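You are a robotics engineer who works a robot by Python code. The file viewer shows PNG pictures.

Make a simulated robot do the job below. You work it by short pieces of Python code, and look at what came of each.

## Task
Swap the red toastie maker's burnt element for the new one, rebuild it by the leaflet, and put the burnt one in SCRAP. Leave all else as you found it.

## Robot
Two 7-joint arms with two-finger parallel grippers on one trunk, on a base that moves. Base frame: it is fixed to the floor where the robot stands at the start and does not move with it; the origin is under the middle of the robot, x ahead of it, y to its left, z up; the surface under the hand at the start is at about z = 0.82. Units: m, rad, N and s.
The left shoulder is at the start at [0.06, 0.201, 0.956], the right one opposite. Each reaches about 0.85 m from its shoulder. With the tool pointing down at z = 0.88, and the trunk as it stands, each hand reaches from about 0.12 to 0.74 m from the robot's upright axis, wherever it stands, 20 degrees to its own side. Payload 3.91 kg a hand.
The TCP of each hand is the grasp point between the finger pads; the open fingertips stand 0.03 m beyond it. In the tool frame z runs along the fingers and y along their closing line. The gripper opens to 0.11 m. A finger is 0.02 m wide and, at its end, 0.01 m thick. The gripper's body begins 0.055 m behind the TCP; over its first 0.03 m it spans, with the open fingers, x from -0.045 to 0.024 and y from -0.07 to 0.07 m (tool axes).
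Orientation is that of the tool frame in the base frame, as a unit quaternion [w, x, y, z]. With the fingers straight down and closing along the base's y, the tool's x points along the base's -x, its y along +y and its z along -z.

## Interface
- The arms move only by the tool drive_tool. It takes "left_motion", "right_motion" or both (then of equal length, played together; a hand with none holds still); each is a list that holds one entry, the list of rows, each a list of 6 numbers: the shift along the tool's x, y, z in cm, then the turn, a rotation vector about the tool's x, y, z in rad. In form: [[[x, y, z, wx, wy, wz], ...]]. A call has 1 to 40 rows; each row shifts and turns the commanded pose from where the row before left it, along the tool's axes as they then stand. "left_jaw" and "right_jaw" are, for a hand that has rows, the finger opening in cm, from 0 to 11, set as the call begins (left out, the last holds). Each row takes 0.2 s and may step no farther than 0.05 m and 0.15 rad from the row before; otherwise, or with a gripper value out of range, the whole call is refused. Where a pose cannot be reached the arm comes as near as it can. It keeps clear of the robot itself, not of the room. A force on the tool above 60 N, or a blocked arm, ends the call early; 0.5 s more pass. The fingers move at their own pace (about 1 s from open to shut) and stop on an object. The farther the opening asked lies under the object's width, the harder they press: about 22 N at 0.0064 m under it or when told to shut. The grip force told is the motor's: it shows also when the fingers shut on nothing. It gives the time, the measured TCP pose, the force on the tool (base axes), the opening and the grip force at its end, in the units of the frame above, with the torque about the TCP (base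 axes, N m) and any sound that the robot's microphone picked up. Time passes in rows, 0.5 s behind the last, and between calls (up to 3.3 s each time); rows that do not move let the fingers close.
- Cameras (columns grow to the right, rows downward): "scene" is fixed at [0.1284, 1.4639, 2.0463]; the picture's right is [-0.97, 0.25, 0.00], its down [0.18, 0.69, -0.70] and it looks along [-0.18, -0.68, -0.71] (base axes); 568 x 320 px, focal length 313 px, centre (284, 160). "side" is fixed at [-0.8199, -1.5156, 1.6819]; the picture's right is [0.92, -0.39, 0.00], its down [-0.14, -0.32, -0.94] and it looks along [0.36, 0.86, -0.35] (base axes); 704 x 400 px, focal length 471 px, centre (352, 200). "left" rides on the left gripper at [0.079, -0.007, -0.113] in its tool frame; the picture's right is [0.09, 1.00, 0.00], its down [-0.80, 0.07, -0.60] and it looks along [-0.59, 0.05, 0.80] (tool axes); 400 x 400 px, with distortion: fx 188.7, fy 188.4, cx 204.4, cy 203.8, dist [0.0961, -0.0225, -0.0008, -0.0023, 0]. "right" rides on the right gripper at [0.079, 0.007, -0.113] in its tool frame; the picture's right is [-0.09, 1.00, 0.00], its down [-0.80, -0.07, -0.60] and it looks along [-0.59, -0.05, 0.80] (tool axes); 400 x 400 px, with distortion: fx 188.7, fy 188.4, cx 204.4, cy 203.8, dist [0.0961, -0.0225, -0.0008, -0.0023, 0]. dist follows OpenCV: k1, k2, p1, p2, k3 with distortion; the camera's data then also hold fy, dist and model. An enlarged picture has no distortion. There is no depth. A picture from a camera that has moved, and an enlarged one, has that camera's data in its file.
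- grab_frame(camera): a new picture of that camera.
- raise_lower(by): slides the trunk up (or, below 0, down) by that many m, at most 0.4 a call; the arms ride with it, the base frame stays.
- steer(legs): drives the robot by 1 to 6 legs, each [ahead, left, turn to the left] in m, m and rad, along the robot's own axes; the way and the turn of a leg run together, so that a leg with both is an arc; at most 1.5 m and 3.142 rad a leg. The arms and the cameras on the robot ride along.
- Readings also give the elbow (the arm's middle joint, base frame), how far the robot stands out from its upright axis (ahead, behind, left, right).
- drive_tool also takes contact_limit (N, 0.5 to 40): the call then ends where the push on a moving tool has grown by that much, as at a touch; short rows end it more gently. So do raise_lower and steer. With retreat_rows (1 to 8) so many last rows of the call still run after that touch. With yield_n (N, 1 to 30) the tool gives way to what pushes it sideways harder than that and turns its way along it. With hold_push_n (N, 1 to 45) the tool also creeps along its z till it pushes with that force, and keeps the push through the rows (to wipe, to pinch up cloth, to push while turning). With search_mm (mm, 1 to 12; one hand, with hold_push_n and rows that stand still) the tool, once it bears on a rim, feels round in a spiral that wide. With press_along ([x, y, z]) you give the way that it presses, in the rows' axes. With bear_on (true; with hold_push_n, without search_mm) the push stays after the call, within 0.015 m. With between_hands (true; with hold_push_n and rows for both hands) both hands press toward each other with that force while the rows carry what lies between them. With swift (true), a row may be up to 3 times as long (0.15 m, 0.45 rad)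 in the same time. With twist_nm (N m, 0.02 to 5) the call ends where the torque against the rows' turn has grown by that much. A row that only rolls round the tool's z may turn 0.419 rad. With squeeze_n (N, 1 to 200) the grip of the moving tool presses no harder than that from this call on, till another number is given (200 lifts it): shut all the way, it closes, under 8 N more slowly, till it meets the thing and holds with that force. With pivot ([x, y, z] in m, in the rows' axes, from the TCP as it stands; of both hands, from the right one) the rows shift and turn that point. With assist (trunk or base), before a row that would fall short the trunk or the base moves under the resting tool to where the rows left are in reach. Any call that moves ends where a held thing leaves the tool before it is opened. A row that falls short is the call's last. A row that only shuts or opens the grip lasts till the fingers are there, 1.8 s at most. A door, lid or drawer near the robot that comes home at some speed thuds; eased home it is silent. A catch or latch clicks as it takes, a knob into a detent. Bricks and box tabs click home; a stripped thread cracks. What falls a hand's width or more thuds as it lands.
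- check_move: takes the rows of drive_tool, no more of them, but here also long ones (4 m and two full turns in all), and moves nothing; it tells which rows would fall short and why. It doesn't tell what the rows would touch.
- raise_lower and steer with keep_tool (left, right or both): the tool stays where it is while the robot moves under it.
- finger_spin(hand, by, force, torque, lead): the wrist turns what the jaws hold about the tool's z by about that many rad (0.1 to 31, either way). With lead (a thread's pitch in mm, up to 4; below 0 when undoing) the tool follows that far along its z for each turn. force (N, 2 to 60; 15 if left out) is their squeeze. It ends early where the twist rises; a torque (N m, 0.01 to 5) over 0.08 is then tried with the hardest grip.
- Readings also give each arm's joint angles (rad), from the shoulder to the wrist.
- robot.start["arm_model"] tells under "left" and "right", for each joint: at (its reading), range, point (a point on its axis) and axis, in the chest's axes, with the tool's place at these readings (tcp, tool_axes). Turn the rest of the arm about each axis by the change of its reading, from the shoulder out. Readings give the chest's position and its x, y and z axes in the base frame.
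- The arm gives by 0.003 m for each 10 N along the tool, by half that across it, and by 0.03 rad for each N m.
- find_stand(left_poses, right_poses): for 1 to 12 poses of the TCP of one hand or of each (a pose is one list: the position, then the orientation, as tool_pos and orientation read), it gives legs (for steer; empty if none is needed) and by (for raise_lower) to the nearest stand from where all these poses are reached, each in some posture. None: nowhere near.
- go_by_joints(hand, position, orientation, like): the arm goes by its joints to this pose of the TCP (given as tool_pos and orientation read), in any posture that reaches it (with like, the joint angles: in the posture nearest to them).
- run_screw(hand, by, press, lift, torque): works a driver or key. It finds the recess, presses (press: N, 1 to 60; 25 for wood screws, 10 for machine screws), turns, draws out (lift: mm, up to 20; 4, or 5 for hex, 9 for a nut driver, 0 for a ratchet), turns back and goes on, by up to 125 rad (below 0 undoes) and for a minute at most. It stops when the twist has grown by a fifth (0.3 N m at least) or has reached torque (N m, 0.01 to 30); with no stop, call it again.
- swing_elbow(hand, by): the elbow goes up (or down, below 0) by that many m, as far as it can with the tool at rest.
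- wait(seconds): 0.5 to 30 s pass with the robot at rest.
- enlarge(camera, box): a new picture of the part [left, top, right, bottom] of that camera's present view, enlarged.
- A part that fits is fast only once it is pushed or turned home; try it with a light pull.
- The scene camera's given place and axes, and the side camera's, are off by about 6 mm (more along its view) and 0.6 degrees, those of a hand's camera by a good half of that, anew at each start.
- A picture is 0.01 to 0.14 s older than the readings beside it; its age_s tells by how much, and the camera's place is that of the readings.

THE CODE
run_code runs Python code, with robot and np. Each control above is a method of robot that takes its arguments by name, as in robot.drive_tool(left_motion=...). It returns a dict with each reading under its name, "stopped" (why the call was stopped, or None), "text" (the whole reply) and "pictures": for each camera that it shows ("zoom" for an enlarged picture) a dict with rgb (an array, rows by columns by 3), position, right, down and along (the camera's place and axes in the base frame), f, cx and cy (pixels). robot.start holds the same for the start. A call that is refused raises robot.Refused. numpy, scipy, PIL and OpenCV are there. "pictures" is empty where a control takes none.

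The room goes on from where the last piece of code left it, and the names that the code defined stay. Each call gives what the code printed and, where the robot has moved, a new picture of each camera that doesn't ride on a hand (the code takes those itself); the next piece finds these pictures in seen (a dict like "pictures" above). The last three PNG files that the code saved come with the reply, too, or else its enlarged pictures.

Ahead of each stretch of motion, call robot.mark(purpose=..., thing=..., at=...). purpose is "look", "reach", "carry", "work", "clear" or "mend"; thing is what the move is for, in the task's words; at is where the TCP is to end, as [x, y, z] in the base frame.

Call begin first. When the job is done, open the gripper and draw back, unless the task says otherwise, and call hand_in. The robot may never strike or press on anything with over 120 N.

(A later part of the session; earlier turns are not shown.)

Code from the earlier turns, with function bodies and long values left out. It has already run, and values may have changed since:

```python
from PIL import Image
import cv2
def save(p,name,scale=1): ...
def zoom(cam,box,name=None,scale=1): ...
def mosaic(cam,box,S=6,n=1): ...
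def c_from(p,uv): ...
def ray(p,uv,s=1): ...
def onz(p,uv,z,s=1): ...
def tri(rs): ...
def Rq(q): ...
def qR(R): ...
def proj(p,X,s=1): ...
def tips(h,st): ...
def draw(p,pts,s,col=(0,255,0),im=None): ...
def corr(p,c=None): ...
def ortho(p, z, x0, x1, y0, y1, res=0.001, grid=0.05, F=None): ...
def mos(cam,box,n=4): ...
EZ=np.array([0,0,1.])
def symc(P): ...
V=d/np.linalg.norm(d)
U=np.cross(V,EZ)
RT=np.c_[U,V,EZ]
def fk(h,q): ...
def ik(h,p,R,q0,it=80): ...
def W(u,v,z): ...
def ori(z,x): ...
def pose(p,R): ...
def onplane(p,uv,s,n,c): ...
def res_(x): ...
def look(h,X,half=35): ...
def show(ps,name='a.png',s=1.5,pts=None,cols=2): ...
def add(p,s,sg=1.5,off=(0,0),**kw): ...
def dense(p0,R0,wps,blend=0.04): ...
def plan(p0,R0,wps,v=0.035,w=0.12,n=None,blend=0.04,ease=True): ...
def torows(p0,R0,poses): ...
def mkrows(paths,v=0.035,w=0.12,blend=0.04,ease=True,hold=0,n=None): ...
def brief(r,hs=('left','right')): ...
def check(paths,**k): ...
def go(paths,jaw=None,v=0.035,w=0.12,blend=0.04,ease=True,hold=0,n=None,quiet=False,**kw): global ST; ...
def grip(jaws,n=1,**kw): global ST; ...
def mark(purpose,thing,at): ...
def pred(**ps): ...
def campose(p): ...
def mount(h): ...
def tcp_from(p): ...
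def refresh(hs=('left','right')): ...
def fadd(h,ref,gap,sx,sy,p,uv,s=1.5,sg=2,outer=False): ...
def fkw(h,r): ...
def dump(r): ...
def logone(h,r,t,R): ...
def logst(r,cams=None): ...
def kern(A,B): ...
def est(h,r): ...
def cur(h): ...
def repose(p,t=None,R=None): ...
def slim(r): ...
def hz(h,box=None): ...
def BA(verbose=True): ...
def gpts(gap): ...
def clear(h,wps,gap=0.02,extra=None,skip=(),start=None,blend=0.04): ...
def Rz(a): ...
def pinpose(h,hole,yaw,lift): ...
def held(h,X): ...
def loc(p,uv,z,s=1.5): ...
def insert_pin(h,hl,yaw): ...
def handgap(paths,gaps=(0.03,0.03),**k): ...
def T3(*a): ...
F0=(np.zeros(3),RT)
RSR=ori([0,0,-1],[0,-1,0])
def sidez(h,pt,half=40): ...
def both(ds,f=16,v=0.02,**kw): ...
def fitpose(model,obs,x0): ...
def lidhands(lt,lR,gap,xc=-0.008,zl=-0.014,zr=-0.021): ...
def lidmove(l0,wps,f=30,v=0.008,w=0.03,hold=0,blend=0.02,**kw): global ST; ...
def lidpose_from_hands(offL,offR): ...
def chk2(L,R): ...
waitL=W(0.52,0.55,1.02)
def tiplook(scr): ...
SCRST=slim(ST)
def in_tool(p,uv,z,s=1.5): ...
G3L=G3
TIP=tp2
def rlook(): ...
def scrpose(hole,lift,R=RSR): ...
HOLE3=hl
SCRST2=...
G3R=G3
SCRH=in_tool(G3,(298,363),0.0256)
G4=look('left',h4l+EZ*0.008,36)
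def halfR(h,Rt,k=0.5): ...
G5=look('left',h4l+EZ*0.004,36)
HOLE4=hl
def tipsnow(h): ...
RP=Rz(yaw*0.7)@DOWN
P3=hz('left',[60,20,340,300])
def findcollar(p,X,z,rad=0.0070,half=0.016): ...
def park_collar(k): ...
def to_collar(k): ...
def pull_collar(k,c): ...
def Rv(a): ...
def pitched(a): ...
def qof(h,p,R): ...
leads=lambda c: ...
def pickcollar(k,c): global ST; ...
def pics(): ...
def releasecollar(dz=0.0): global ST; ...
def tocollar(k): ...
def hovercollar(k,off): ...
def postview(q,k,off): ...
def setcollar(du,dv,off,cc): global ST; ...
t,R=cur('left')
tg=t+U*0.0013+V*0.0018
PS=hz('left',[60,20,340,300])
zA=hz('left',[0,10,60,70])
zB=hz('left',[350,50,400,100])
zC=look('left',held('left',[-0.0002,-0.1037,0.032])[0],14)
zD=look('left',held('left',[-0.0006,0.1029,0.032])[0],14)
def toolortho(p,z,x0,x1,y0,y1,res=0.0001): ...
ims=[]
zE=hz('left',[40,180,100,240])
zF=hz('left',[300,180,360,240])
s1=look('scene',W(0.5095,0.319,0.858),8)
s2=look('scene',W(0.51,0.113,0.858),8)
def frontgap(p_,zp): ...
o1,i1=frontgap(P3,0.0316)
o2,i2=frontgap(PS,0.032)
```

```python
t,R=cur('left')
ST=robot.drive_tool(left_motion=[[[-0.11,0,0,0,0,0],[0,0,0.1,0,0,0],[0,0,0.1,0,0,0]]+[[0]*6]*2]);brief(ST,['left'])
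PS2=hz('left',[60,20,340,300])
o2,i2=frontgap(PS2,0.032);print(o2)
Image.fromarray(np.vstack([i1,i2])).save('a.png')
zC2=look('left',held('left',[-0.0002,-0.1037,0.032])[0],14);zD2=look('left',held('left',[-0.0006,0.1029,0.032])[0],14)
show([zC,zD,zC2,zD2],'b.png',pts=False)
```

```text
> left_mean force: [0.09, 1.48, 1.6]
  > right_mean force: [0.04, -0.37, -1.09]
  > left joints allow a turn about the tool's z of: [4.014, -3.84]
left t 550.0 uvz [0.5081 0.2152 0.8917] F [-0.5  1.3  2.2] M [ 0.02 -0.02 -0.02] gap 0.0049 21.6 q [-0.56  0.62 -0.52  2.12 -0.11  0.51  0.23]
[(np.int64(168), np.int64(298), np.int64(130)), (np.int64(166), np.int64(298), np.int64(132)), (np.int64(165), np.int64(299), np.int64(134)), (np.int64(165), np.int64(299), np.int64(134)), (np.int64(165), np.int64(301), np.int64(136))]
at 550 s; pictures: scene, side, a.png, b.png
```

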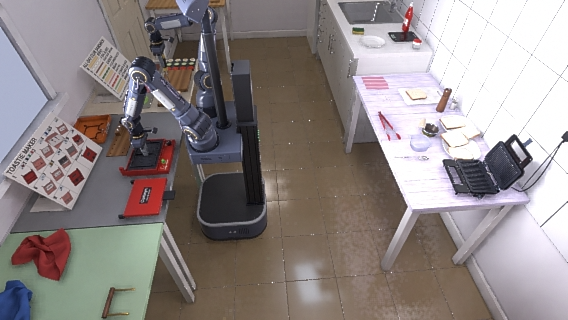

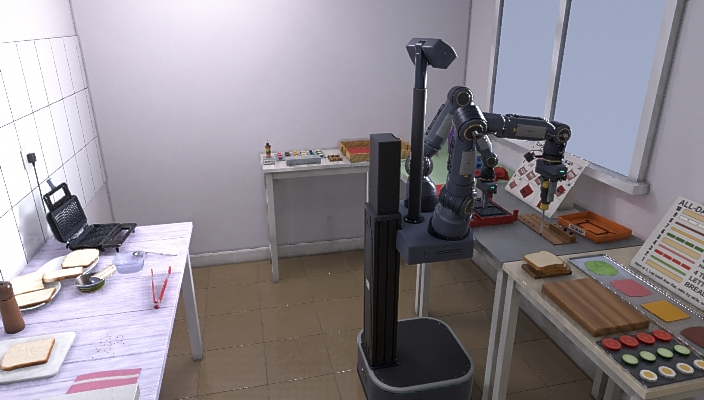

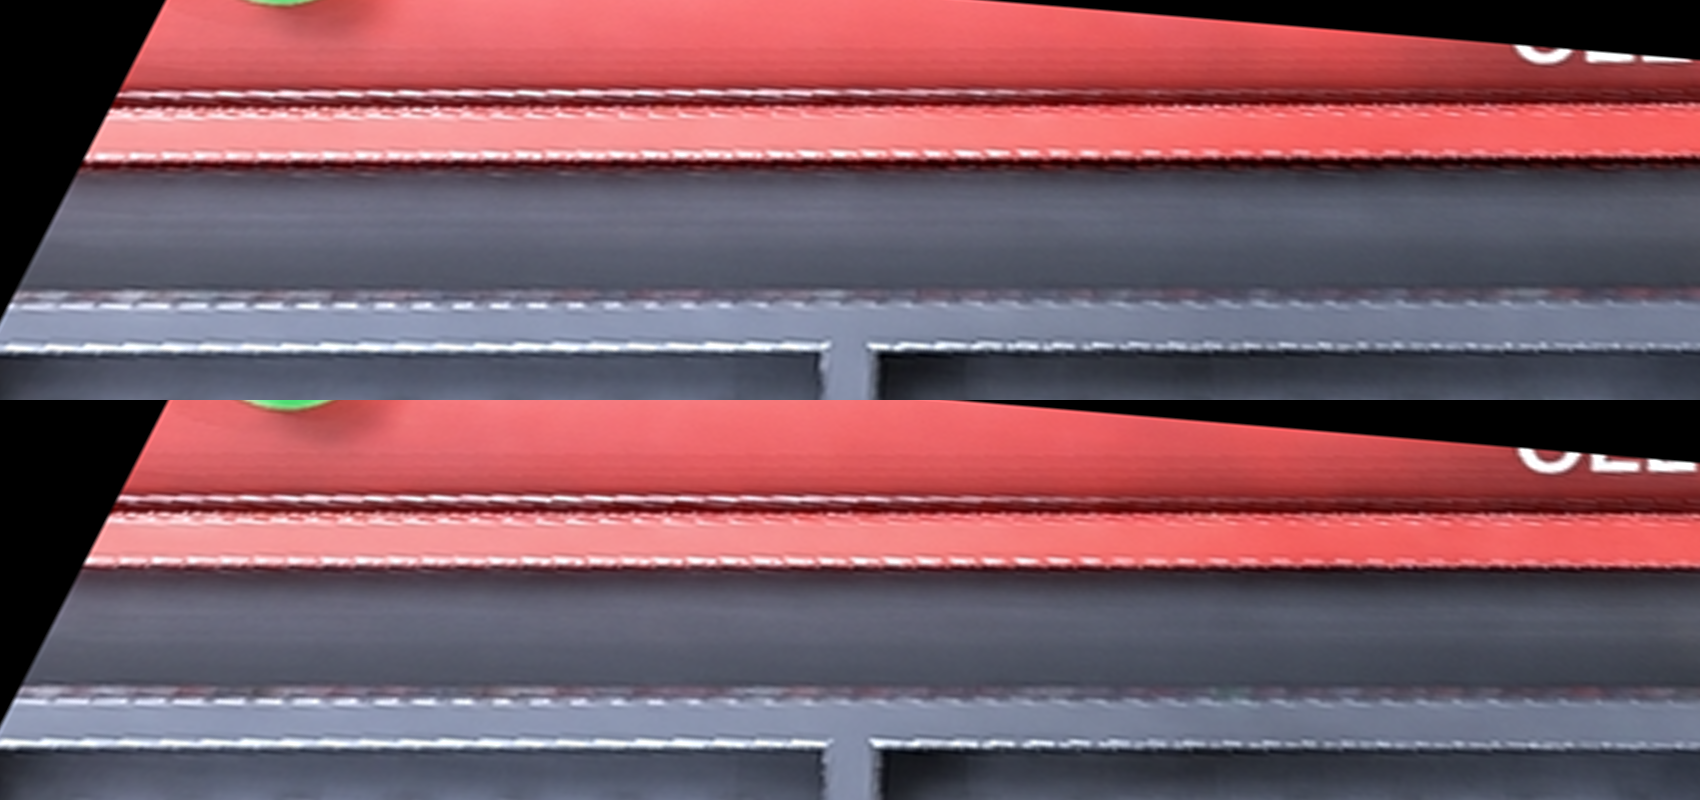

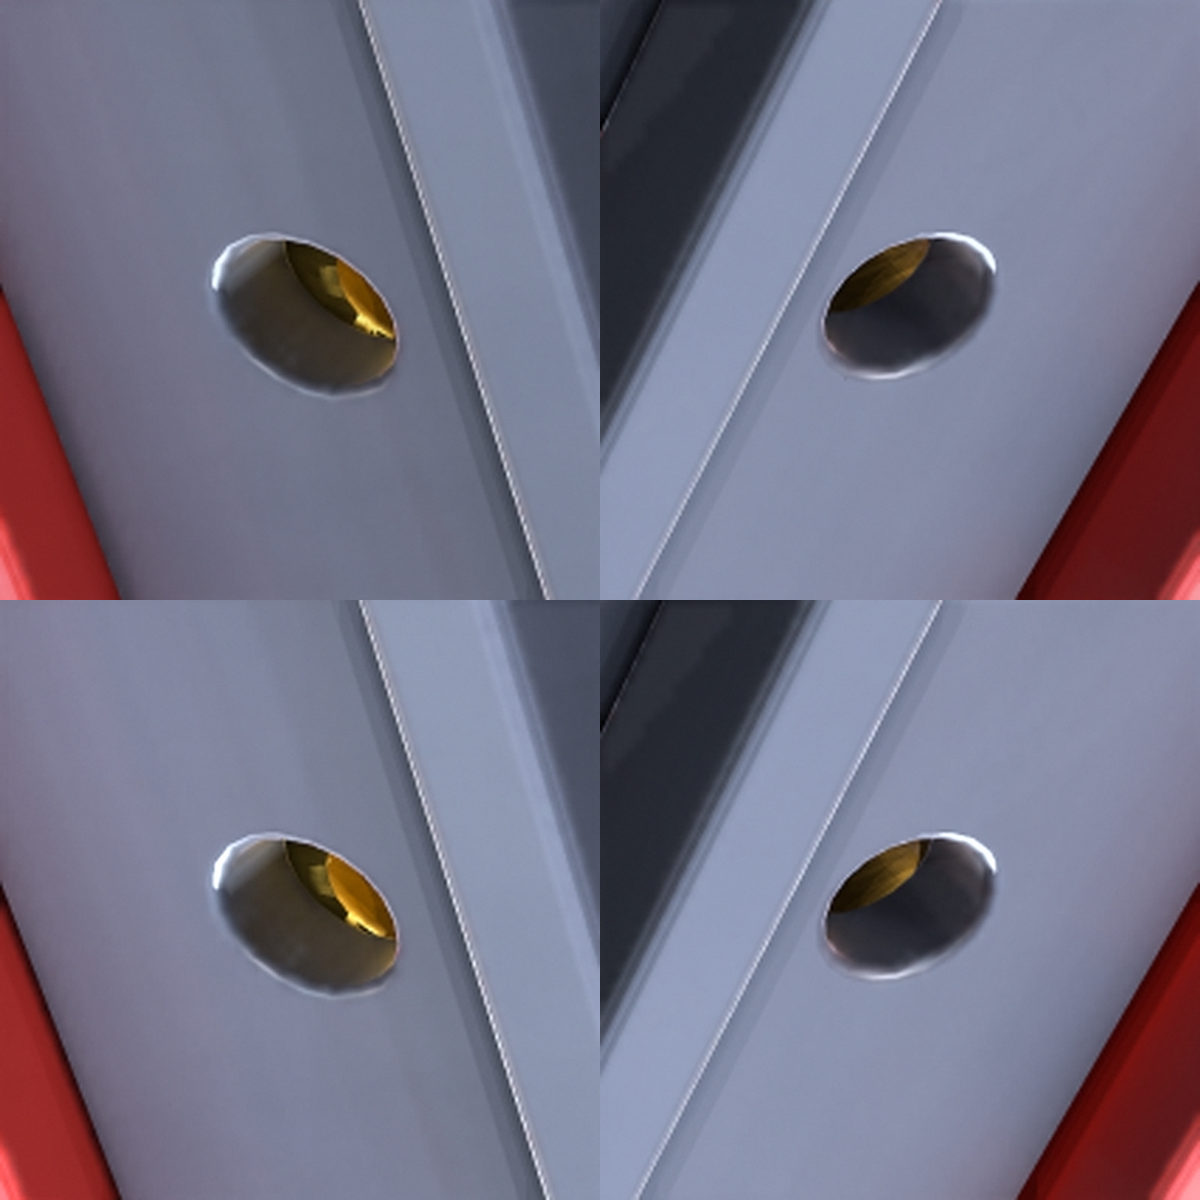

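```python
def holeview(ps_,name='a.png'):
    ims=[]
    for p_,c in ps_:
        row=[]
        for z in (0.032,0.036):
            im=toolortho(p_,z,c[0]-0.005,c[0]+0.005,c[1]-0.005,c[1]+0.005,res=0.00002)[:500,:500]
            im=np.clip(255*(im/255.)**0.6,0,255).astype(np.uint8).copy()
            for r in (0.00325,0.0025): cv2.circle(im,(250,250),int(r/0.00002),(0,255,0),1)
            cv2.drawMarker(im,(250,250),(0,255,0),0,12,1);row.append(im)
        ims.append(np.vstack(row))
    Image.fromarray(np.hstack(ims)).save(name)
cR=in_tool(zC2,(305,315),0.032);cL=in_tool(zD2,(310,306),0.032);print(cR,cL)
holeview([(zD2,cL),(zC2,cR)])
```

```text
[-0.0008 -0.1036  0.032 ] [-0.0008  0.1032  0.032 ]
at 550 s; pictures: a.png
```

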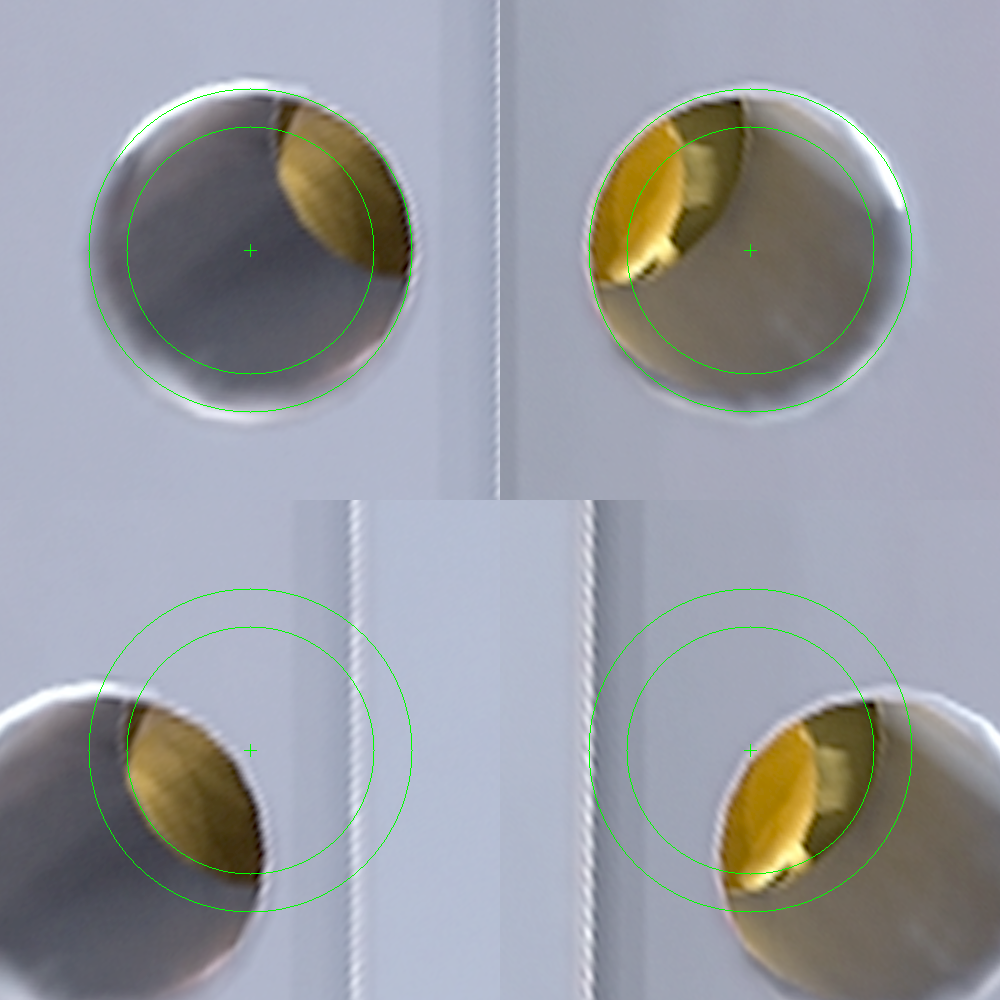

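```python
ST=robot.drive_tool(left_motion=[[[0,0,-0.2,0,0,0],[-0.06,0.07,0,0,0,0]]+[[0]*6]*2]);brief(ST,['left'])
zC2=look('left',held('left',cR)[0],14);zD2=look('left',held('left',cL)[0],14)
holeview([(zD2,cL),(zC2,cR)])
PS2=hz('left',[60,20,340,300]);print(frontgap(PS2,0.032)[0])
```

```text
> left_mean force: [0.14, 0.18, -3.94]
  > right_mean force: [0.04, -0.21, -1.16]
  > left joints allow a turn about the tool's z of: [4.014, -3.84]
left t 550.9 uvz [0.5092 0.216  0.8909] F [ 0.   0.4 -4.2] M [-0.01  0.01 -0.01] gap 0.0049 22.2 q [-0.56  0.62 -0.51  2.12 -0.11  0.51  0.23]
[(np.int64(165), np.int64(298), np.int64(133)), (np.int64(160), np.int64(299), np.int64(139)), (np.int64(158), np.int64(299), np.int64(141)), (np.int64(155), np.int64(299), np.int64(144)), (np.int64(155), np.int64(301), np.int64(146))]
at 551 s; pictures: scene, side, a.png
```

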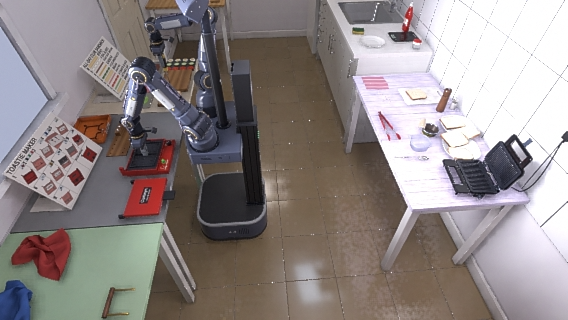

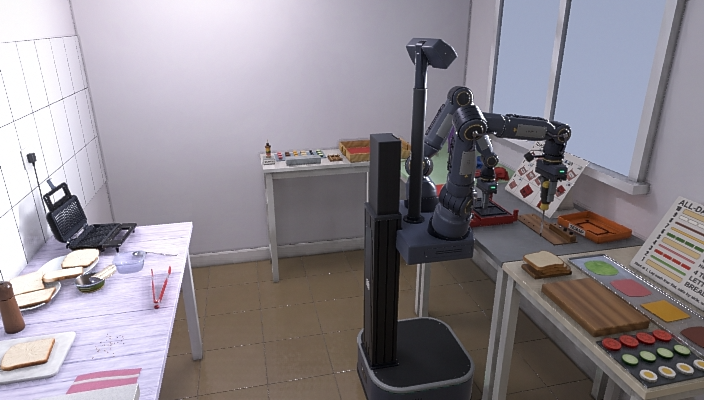

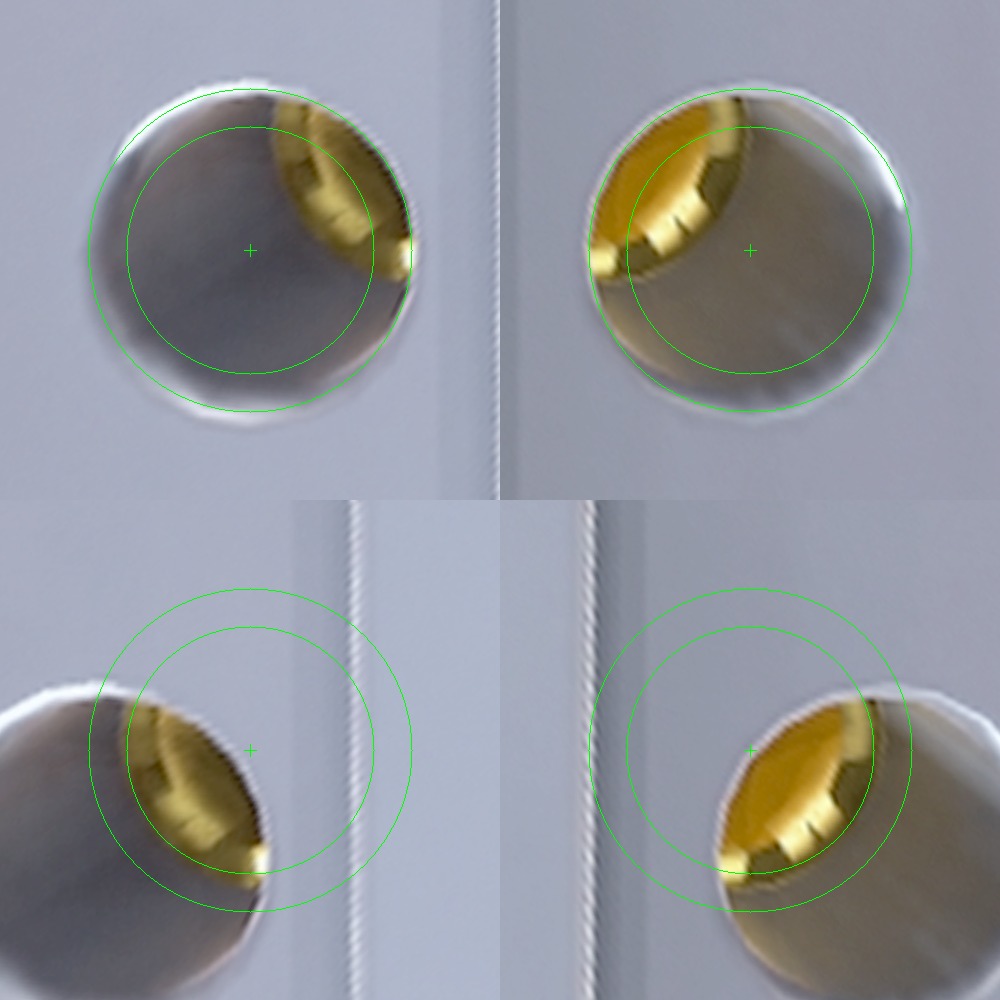

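```python
ST=robot.drive_tool(left_motion=[[[0,0,0.14,0,0,0]]]);brief(ST,['left'])
t,R=cur('left');mark('clear','grill plate',t+EZ*0.06)
ST=robot.drive_tool(left_motion=[[[0]*6]*2],left_jaw=2.0);brief(ST,['left'])
PLSEAT=ST
zC2=look('left',held('left',cR)[0],14);zD2=look('left',held('left',cL)[0],14)
holeview([(zD2,cL),(zC2,cR)])
HL_=held('left',cL)[0];HR__=held('left',cR)[0];print(HL_@RT,HR__@RT)
print(SCRH,HOLE3@RT,HOLE4@RT)
for s in (SCRST,SCRST2): 
    a_,b_=est('left',s);print(a_@RT,(RT.T@b_).round(3))
show([G3L,G3R,G4,G5],'b.png',pts=False)
```

```text
> left joints allow a turn about the tool's z of: [4.014, -3.84]
left t 551.5 uvz [0.5093 0.2163 0.8908] F [-0.   1.8  1.7] M [-0.02  0.02 -0.01] gap 0.0049 21.8 q [-0.56  0.62 -0.51  2.12 -0.11  0.51  0.23]
  > left_mean force: [0.23, 0.11, -0.57]
  > right_mean force: [-0.02, -0.14, -1.1]
  > left joints allow a turn about the tool's z of: [4.014, -3.84]
left t 552.7 uvz [0.5086 0.2155 0.8905] F [-0.3 -0.2  0.2] M [-0.02 -0.   -0.02] gap 0.02 0.0 q [-0.56  0.63 -0.51  2.11 -0.11  0.51  0.23]
[0.5098 0.3197 0.8588] [0.5105 0.1129 0.8586]
[-0.0012 -0.0001  0.0256] [ 0.7262 -0.042   0.8508] [ 0.7264 -0.0105  0.8508]
[0.5097 0.3186 0.8921] [[-0.004 -1.    -0.004]
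 [-1.     0.004  0.002]
 [-0.002  0.004 -1.   ]]
[0.51   0.112  0.8919] [[-0.003 -1.     0.001]
 [-1.     0.003  0.   ]
 [-0.    -0.001 -1.   ]]
at 553 s; pictures: scene, side, a.png, b.png
```

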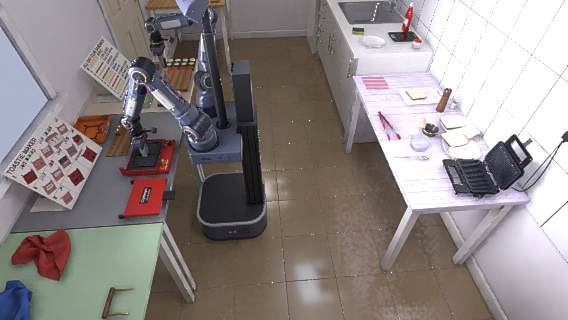

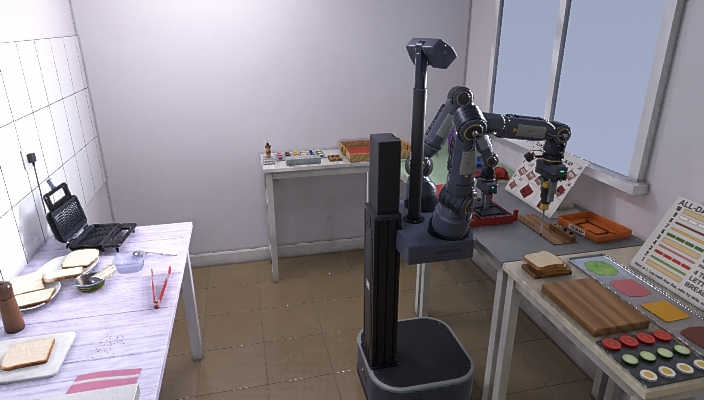

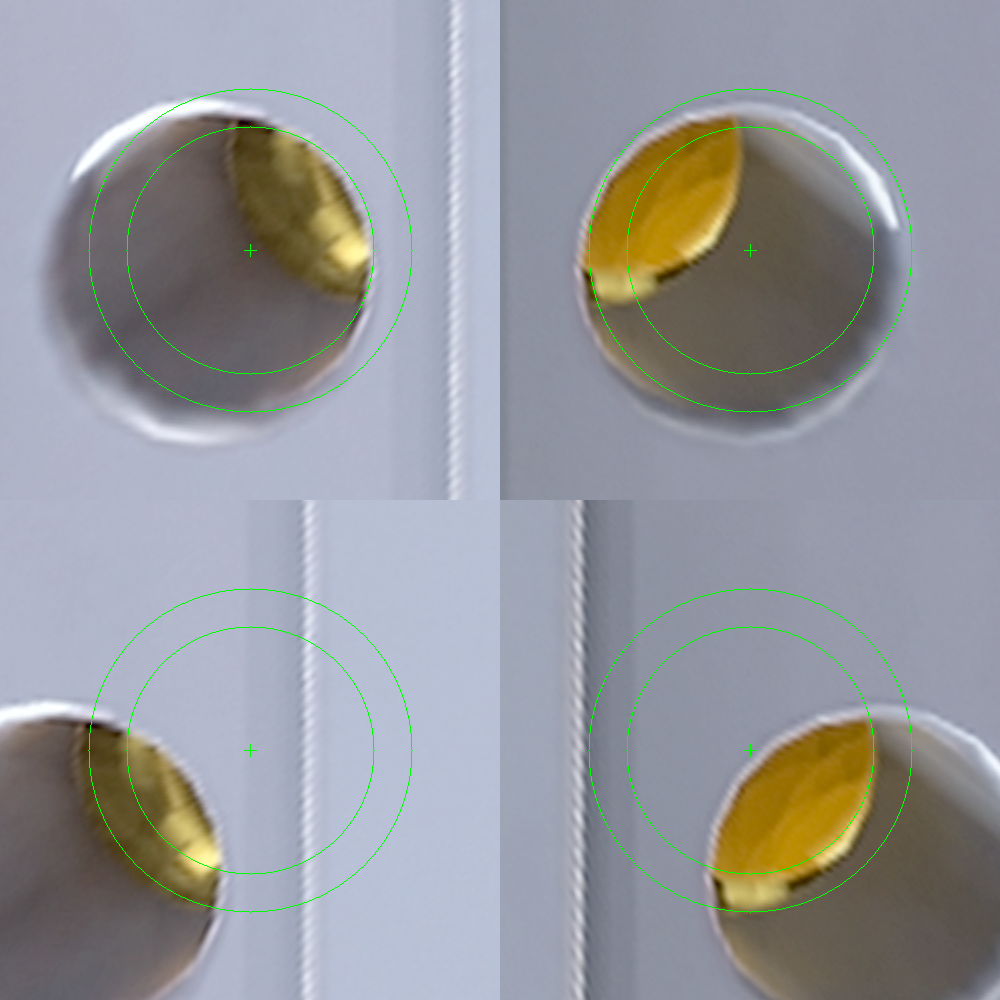

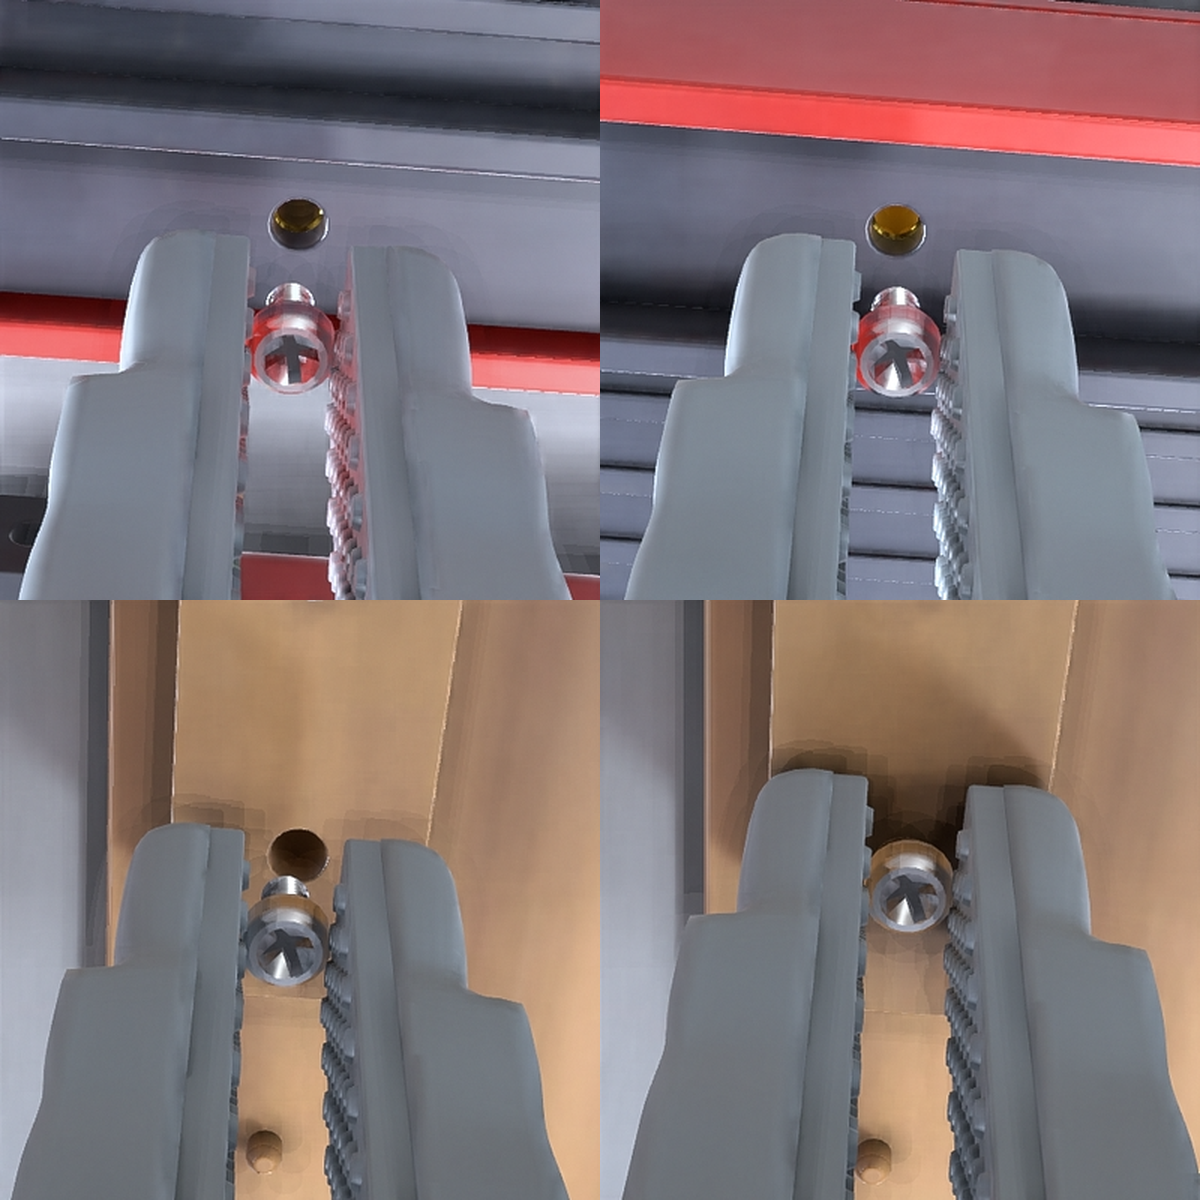

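```python
t,R=cur('left');mark('mend','grill plate',t-V*0.0006)
ST=robot.drive_tool(left_motion=[[[0,-0.05,0,0,0,0]]+[[0]*6]*4],left_jaw=0.0);brief(ST,['left'])
zC2=look('left',held('left',cR)[0],14);zD2=look('left',held('left',cL)[0],14)
holeview([(zD2,cL),(zC2,cR)])
```

```text
> left_mean force: [0.8, 1.55, 1.7]
  > right_mean force: [-0.05, 0.22, -0.87]
  > left joints allow a turn about the tool's z of: [4.014, -3.84]
left t 554.3 uvz [0.5105 0.2161 0.8907] F [0.4 1.6 1.7] M [ 0.01  0.01 -0.01] gap 0.005 22.3 q [-0.56  0.63 -0.51  2.11 -0.11  0.51  0.23]
at 554 s; pictures: scene, side, a.png
```

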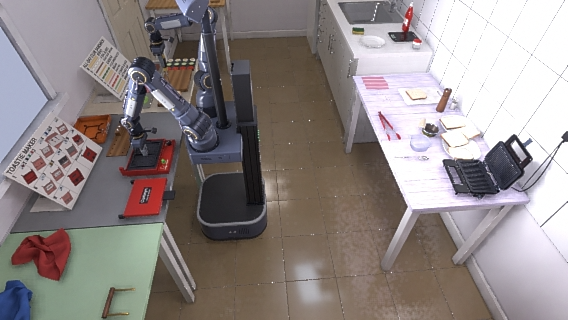

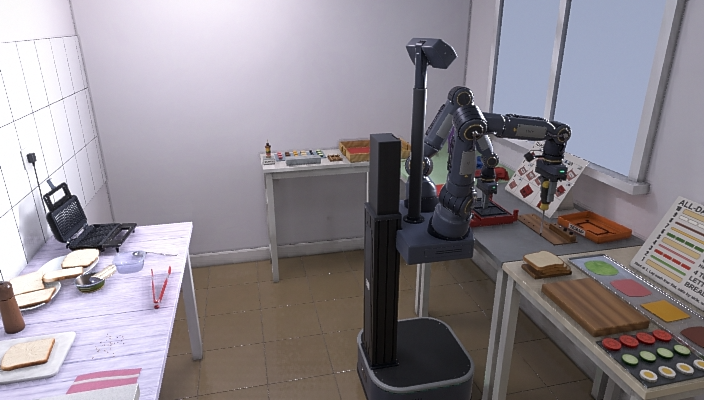

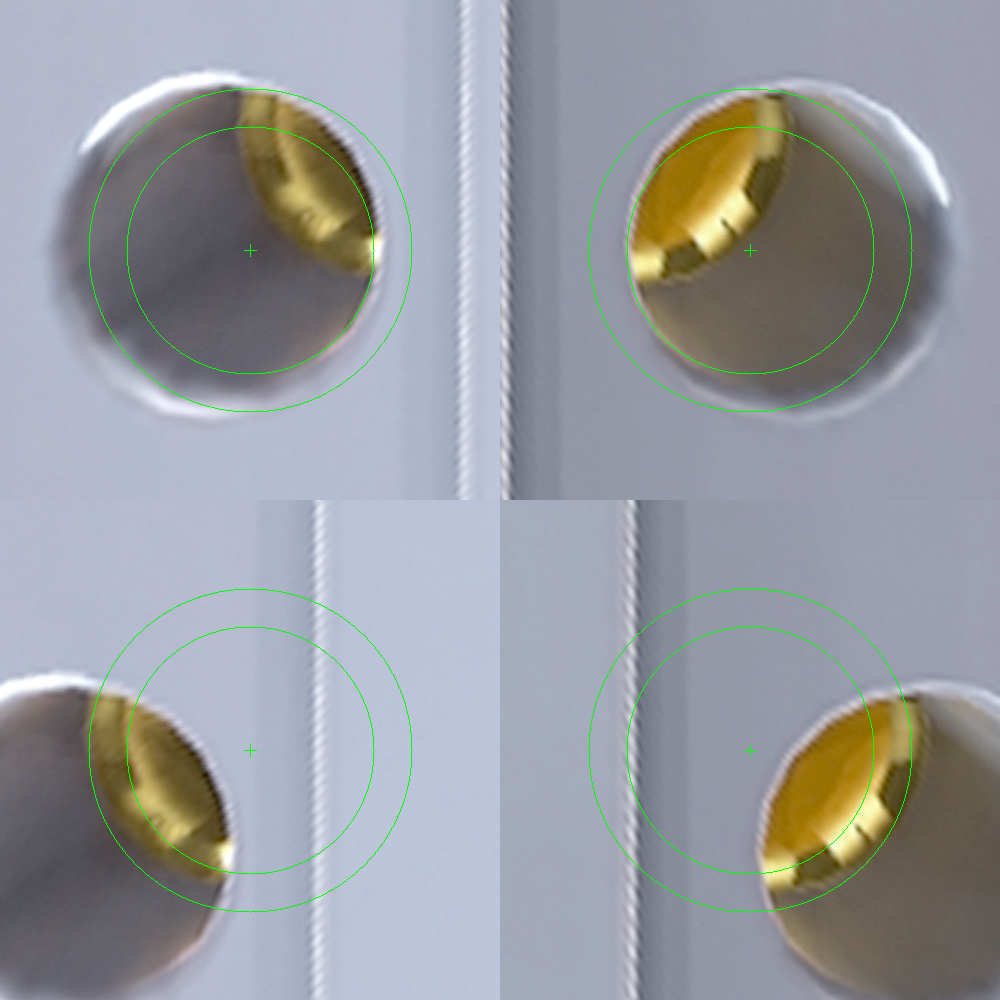

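```python
t,R=cur('left');mark('clear','grill plate',t+EZ*0.06)
ST=robot.drive_tool(left_motion=[[[0]*6]*2],left_jaw=2.0);brief(ST,['left'])
zC2=look('left',held('left',cR)[0],14);zD2=look('left',held('left',cL)[0],14)
holeview([(zD2,cL),(zC2,cR)])
print(waitL@RT if 'waitL' in globals() else None, TIP)
```

```text
> left_mean force: [0.14, 0.53, 0.92]
  > right_mean force: [0.13, 0.12, -0.66]
  > left joints allow a turn about the tool's z of: [4.014, -3.84]
left t 555.3 uvz [0.5096 0.2142 0.8899] F [-0.1 -0.1 -0.1] M [-0.    0.01  0.  ] gap 0.0197 0.1 q [-0.56  0.63 -0.51  2.11 -0.11  0.51  0.23]
[0.52 0.55 1.02] [0.0021 0.0003 0.1701]
at 555 s; pictures: scene, side, a.png
```

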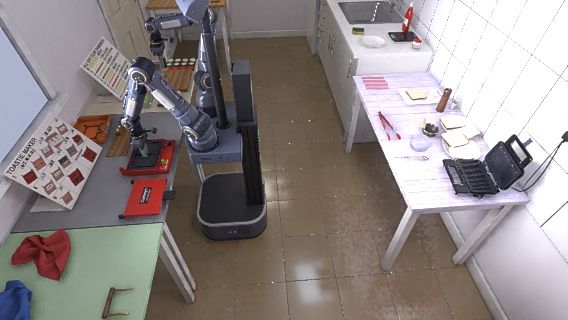

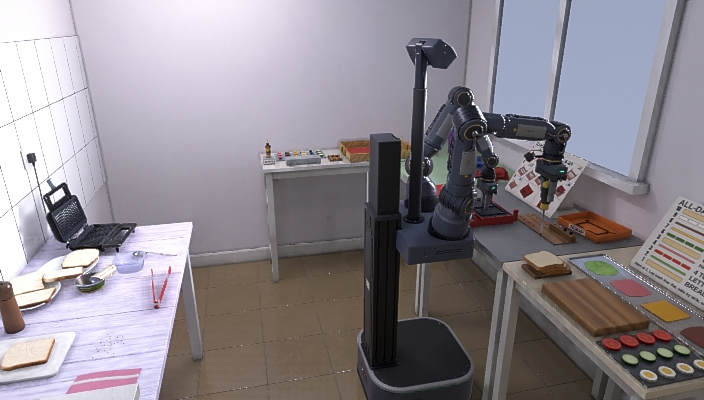

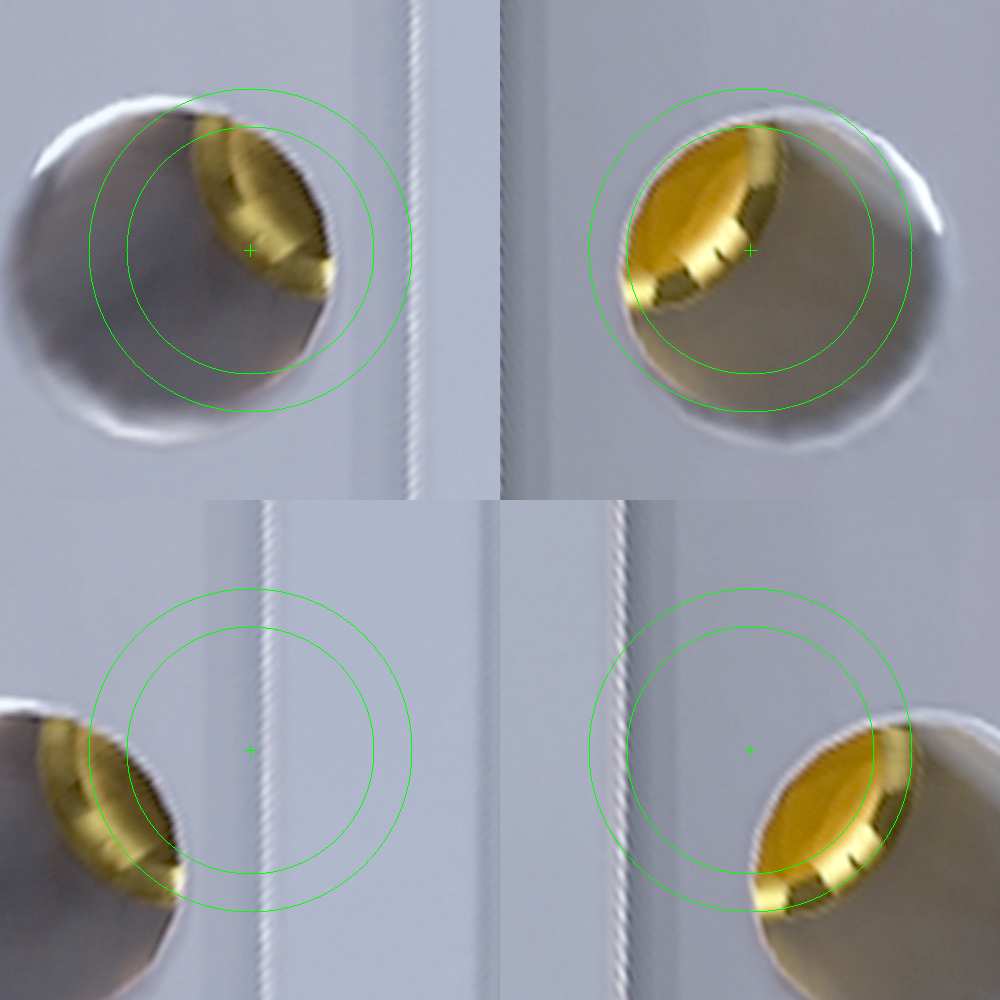

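```python
PH_L=loc(zD2,(300,300),0.8585);
tt,RR_=cur('left')
HOLEL=held('left',[-0.0012,0.1048,0.0312])[0];HOLER=held('left',[-0.0012,-0.1044,0.0312])[0]
print(HOLEL@RT,HOLER@RT)
HOLEL=W(0.5100,0.3190,0.8585);HOLER=W(0.5105,0.1125,0.8585)
g,_=scrpose(HOLE4,0.0)
mark('reach','screw',g)
wp=[(np.r_[tt[:2],0.945],RP),(np.r_[g[:2],0.945],RSR),(g+EZ*0.013,RSR)]
clear('left',wp,0.02)
go({'left':wp},v=0.03,w=0.14,hold=1)
p=look('left',HOLE4+EZ*0.004,25)
def headview(p,c,z,rr=(0.0045,),half=0.012):
    c=c@RT
    im=ortho(p,z,c[0]-half,c[0]+half,c[1]-half,c[1]+half,res=half/300,grid=0,F=F0)[:600,:600].copy()
    for r in rr: cv2.circle(im,(300,300),int(r/(half/300)),(0,255,0),1)
    cv2.drawMarker(im,(300,300),(0,255,0),0,12,1);return im
Image.fromarray(headview(p,HOLE4,0.855)).save('b.png')
show([p],'a.png',pts=False)
```

```text
[0.511  0.3203 0.8584] [0.5116 0.1111 0.8579]
left clear mm {('fing', 'tub'): -4, ('fing', 'postR'): 26, ('fing', 'block'): 12}
  > left joints allow a turn about the tool's z of: [5.236, -1.222]
left t 559.8 uvz [ 0.7262 -0.013   0.8947] F [ 0.6  0.3 -0.4] M [0.01 0.   0.01] gap 0.0197 0.0 q [-0.7   1.38 -0.7   0.81  0.4   1.22  1.87]
   err mm [ 1.4 -0.4  0.7] mrad [-4.1 -0.1 -3. ]
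at 560 s; pictures: scene, side, b.png, a.png
```

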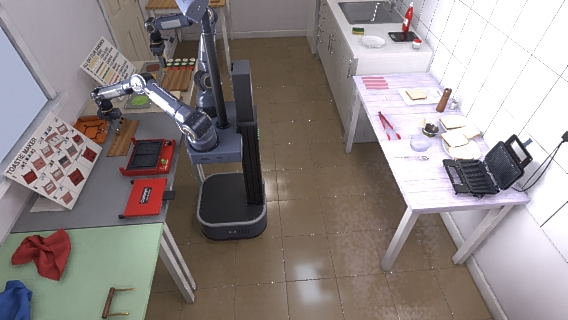

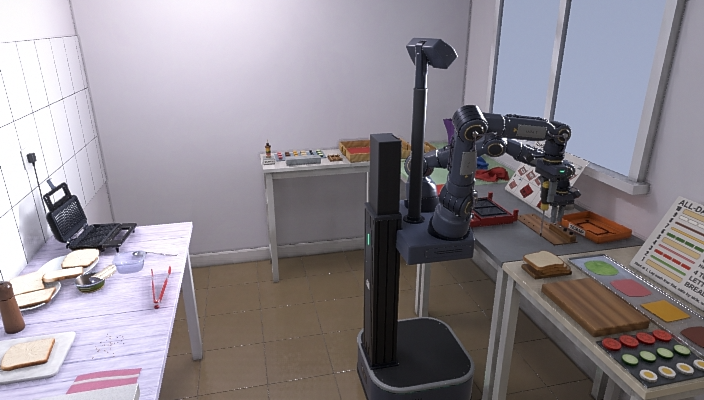

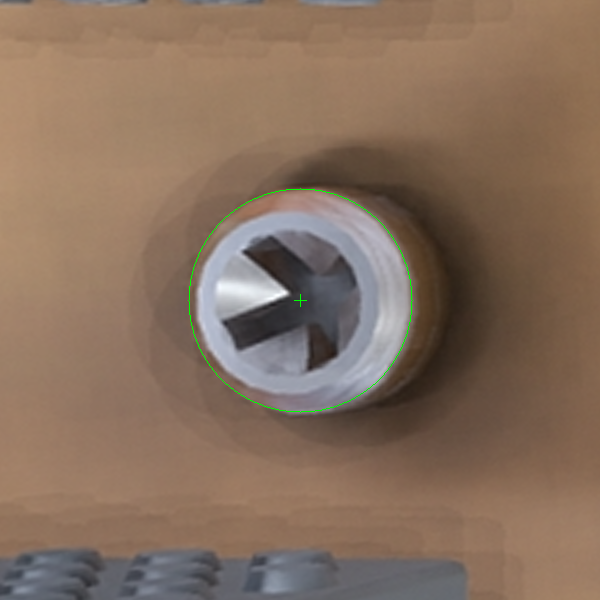

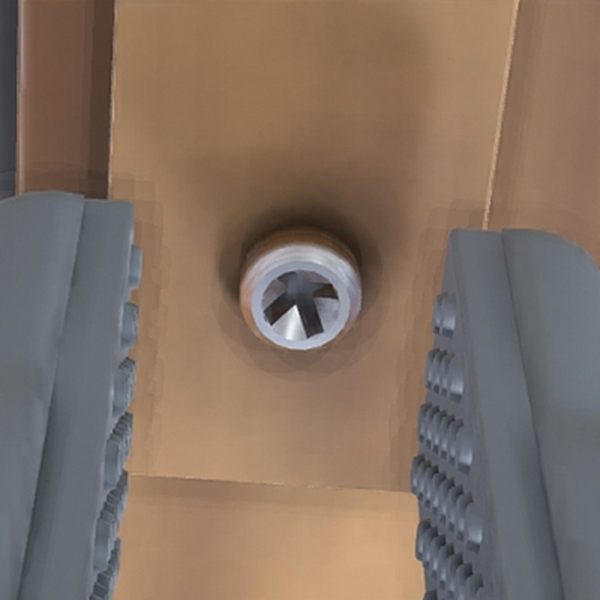

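```python
def pickscrew(c,bias=np.zeros(3)):
    global ST
    g=np.r_[c[:2],0.8508+0.030]+bias
    go({'left':[(g+EZ*0.005,RSR,0.002),(g-EZ*0.001,RSR)]},v=0.003,ease=False,contact_limit=2)
    grip({'left':0.0},squeeze_n=15,n=2)
    return look('left',held('left',[0,0,0.027])[0],25)
p=pickscrew(W(0.7264,-0.0100,0.855),U*0.0005)
show([p,G5],'a.png',pts=False)
```

```text
> left joints allow a turn about the tool's z of: [5.236, -1.222]
left t 561.3 uvz [ 0.7257 -0.0092  0.8812] F [-0.6  0.6  2.2] M [ 0.01 -0.02  0.  ] gap 0.0197 0.4 q [-0.69  1.39 -0.69  0.83  0.4   1.18  1.86]
   err mm [-1.   1.5  1.1] mrad [-3.7  2.1 -1.6]
  > left_mean force: [0.21, 0.46, 2.26]
  > right_mean force: [-0.13, 0.15, -0.72]
  > left joints allow a turn about the tool's z of: [5.236, -1.222]
left t 562.4 uvz [ 0.7253 -0.0094  0.8813] F [ 0.1 -0.1  2.5] M [-0.    0.02 -0.02] gap 0.0082 16.0 q [-0.69  1.4  -0.69  0.83  0.4   1.18  1.87]
at 562 s; pictures: scene, side, a.png
```

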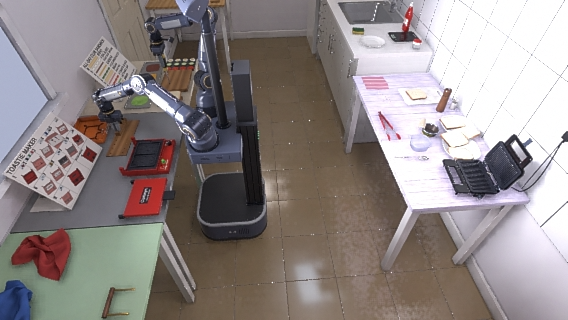

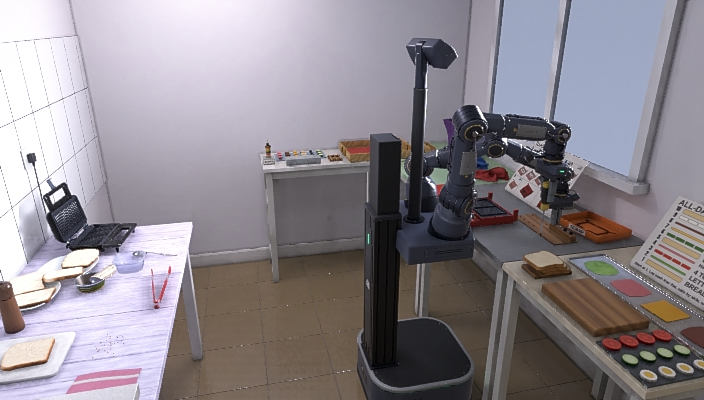

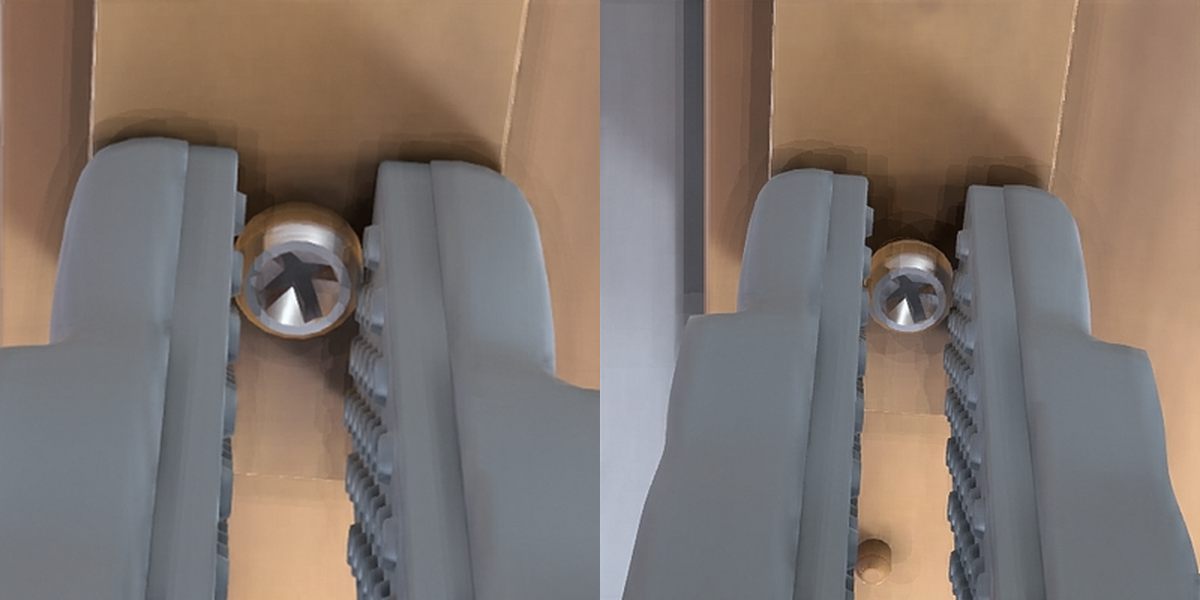

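```python
SO=in_tool(p,(297,288),0.0256);print(SO)
def carryscrew(hole,so):
    t,R=cur('left')
    seat=np.r_[(hole-RSR@so)[:2],0.892]
    mark('carry','screw',seat)
    go({'left':[(np.r_[t[:2],0.945],RSR,0.03),(np.r_[seat[:2],0.945],RSR,0.03),(seat+EZ*0.014,RSR)]},v=0.03,hold=2)
    return look('left',held('left',[0,0,0.035])[0],25)
def screwview(q,so):
    t,R=est('left',q['st']);c=t+R@so;print('screw at',c@RT)
    a=headview(q,c,c[2],(0.0036,0.0045));b=headview(q,c,c[2]-0.0124,(0.0025,));d=headview(q,c,0.8585,(0.00325,0.0025))
    Image.fromarray(np.hstack([a,b,d])).save('b.png');return c
q=carryscrew(HOLER,SO)
CC=screwview(q,SO)
show([q],'a.png',pts=False)
```

```text
[ 0.0015 -0.0004  0.0256]
  > left_mean force: [0.09, 0.25, -0.07]
  > right_mean force: [-0.03, -0.05, -0.59]
  > left joints allow a turn about the tool's z of: [5.934, -1.92]
left t 565.7 uvz [0.507  0.1139 0.9039] F [0.2 0.1 0.2] M [ 0.03  0.01 -0.02] gap 0.0082 15.2 q [-1.02  0.84 -0.77  2.01  0.38  0.64  1.65]
   err mm [-1.2 -0.1 -0.4] mrad [ 0.3  1.3 -3.7]
screw at [0.5093 0.1124 0.88  ]
at 566 s; pictures: scene, side, b.png, a.png
```

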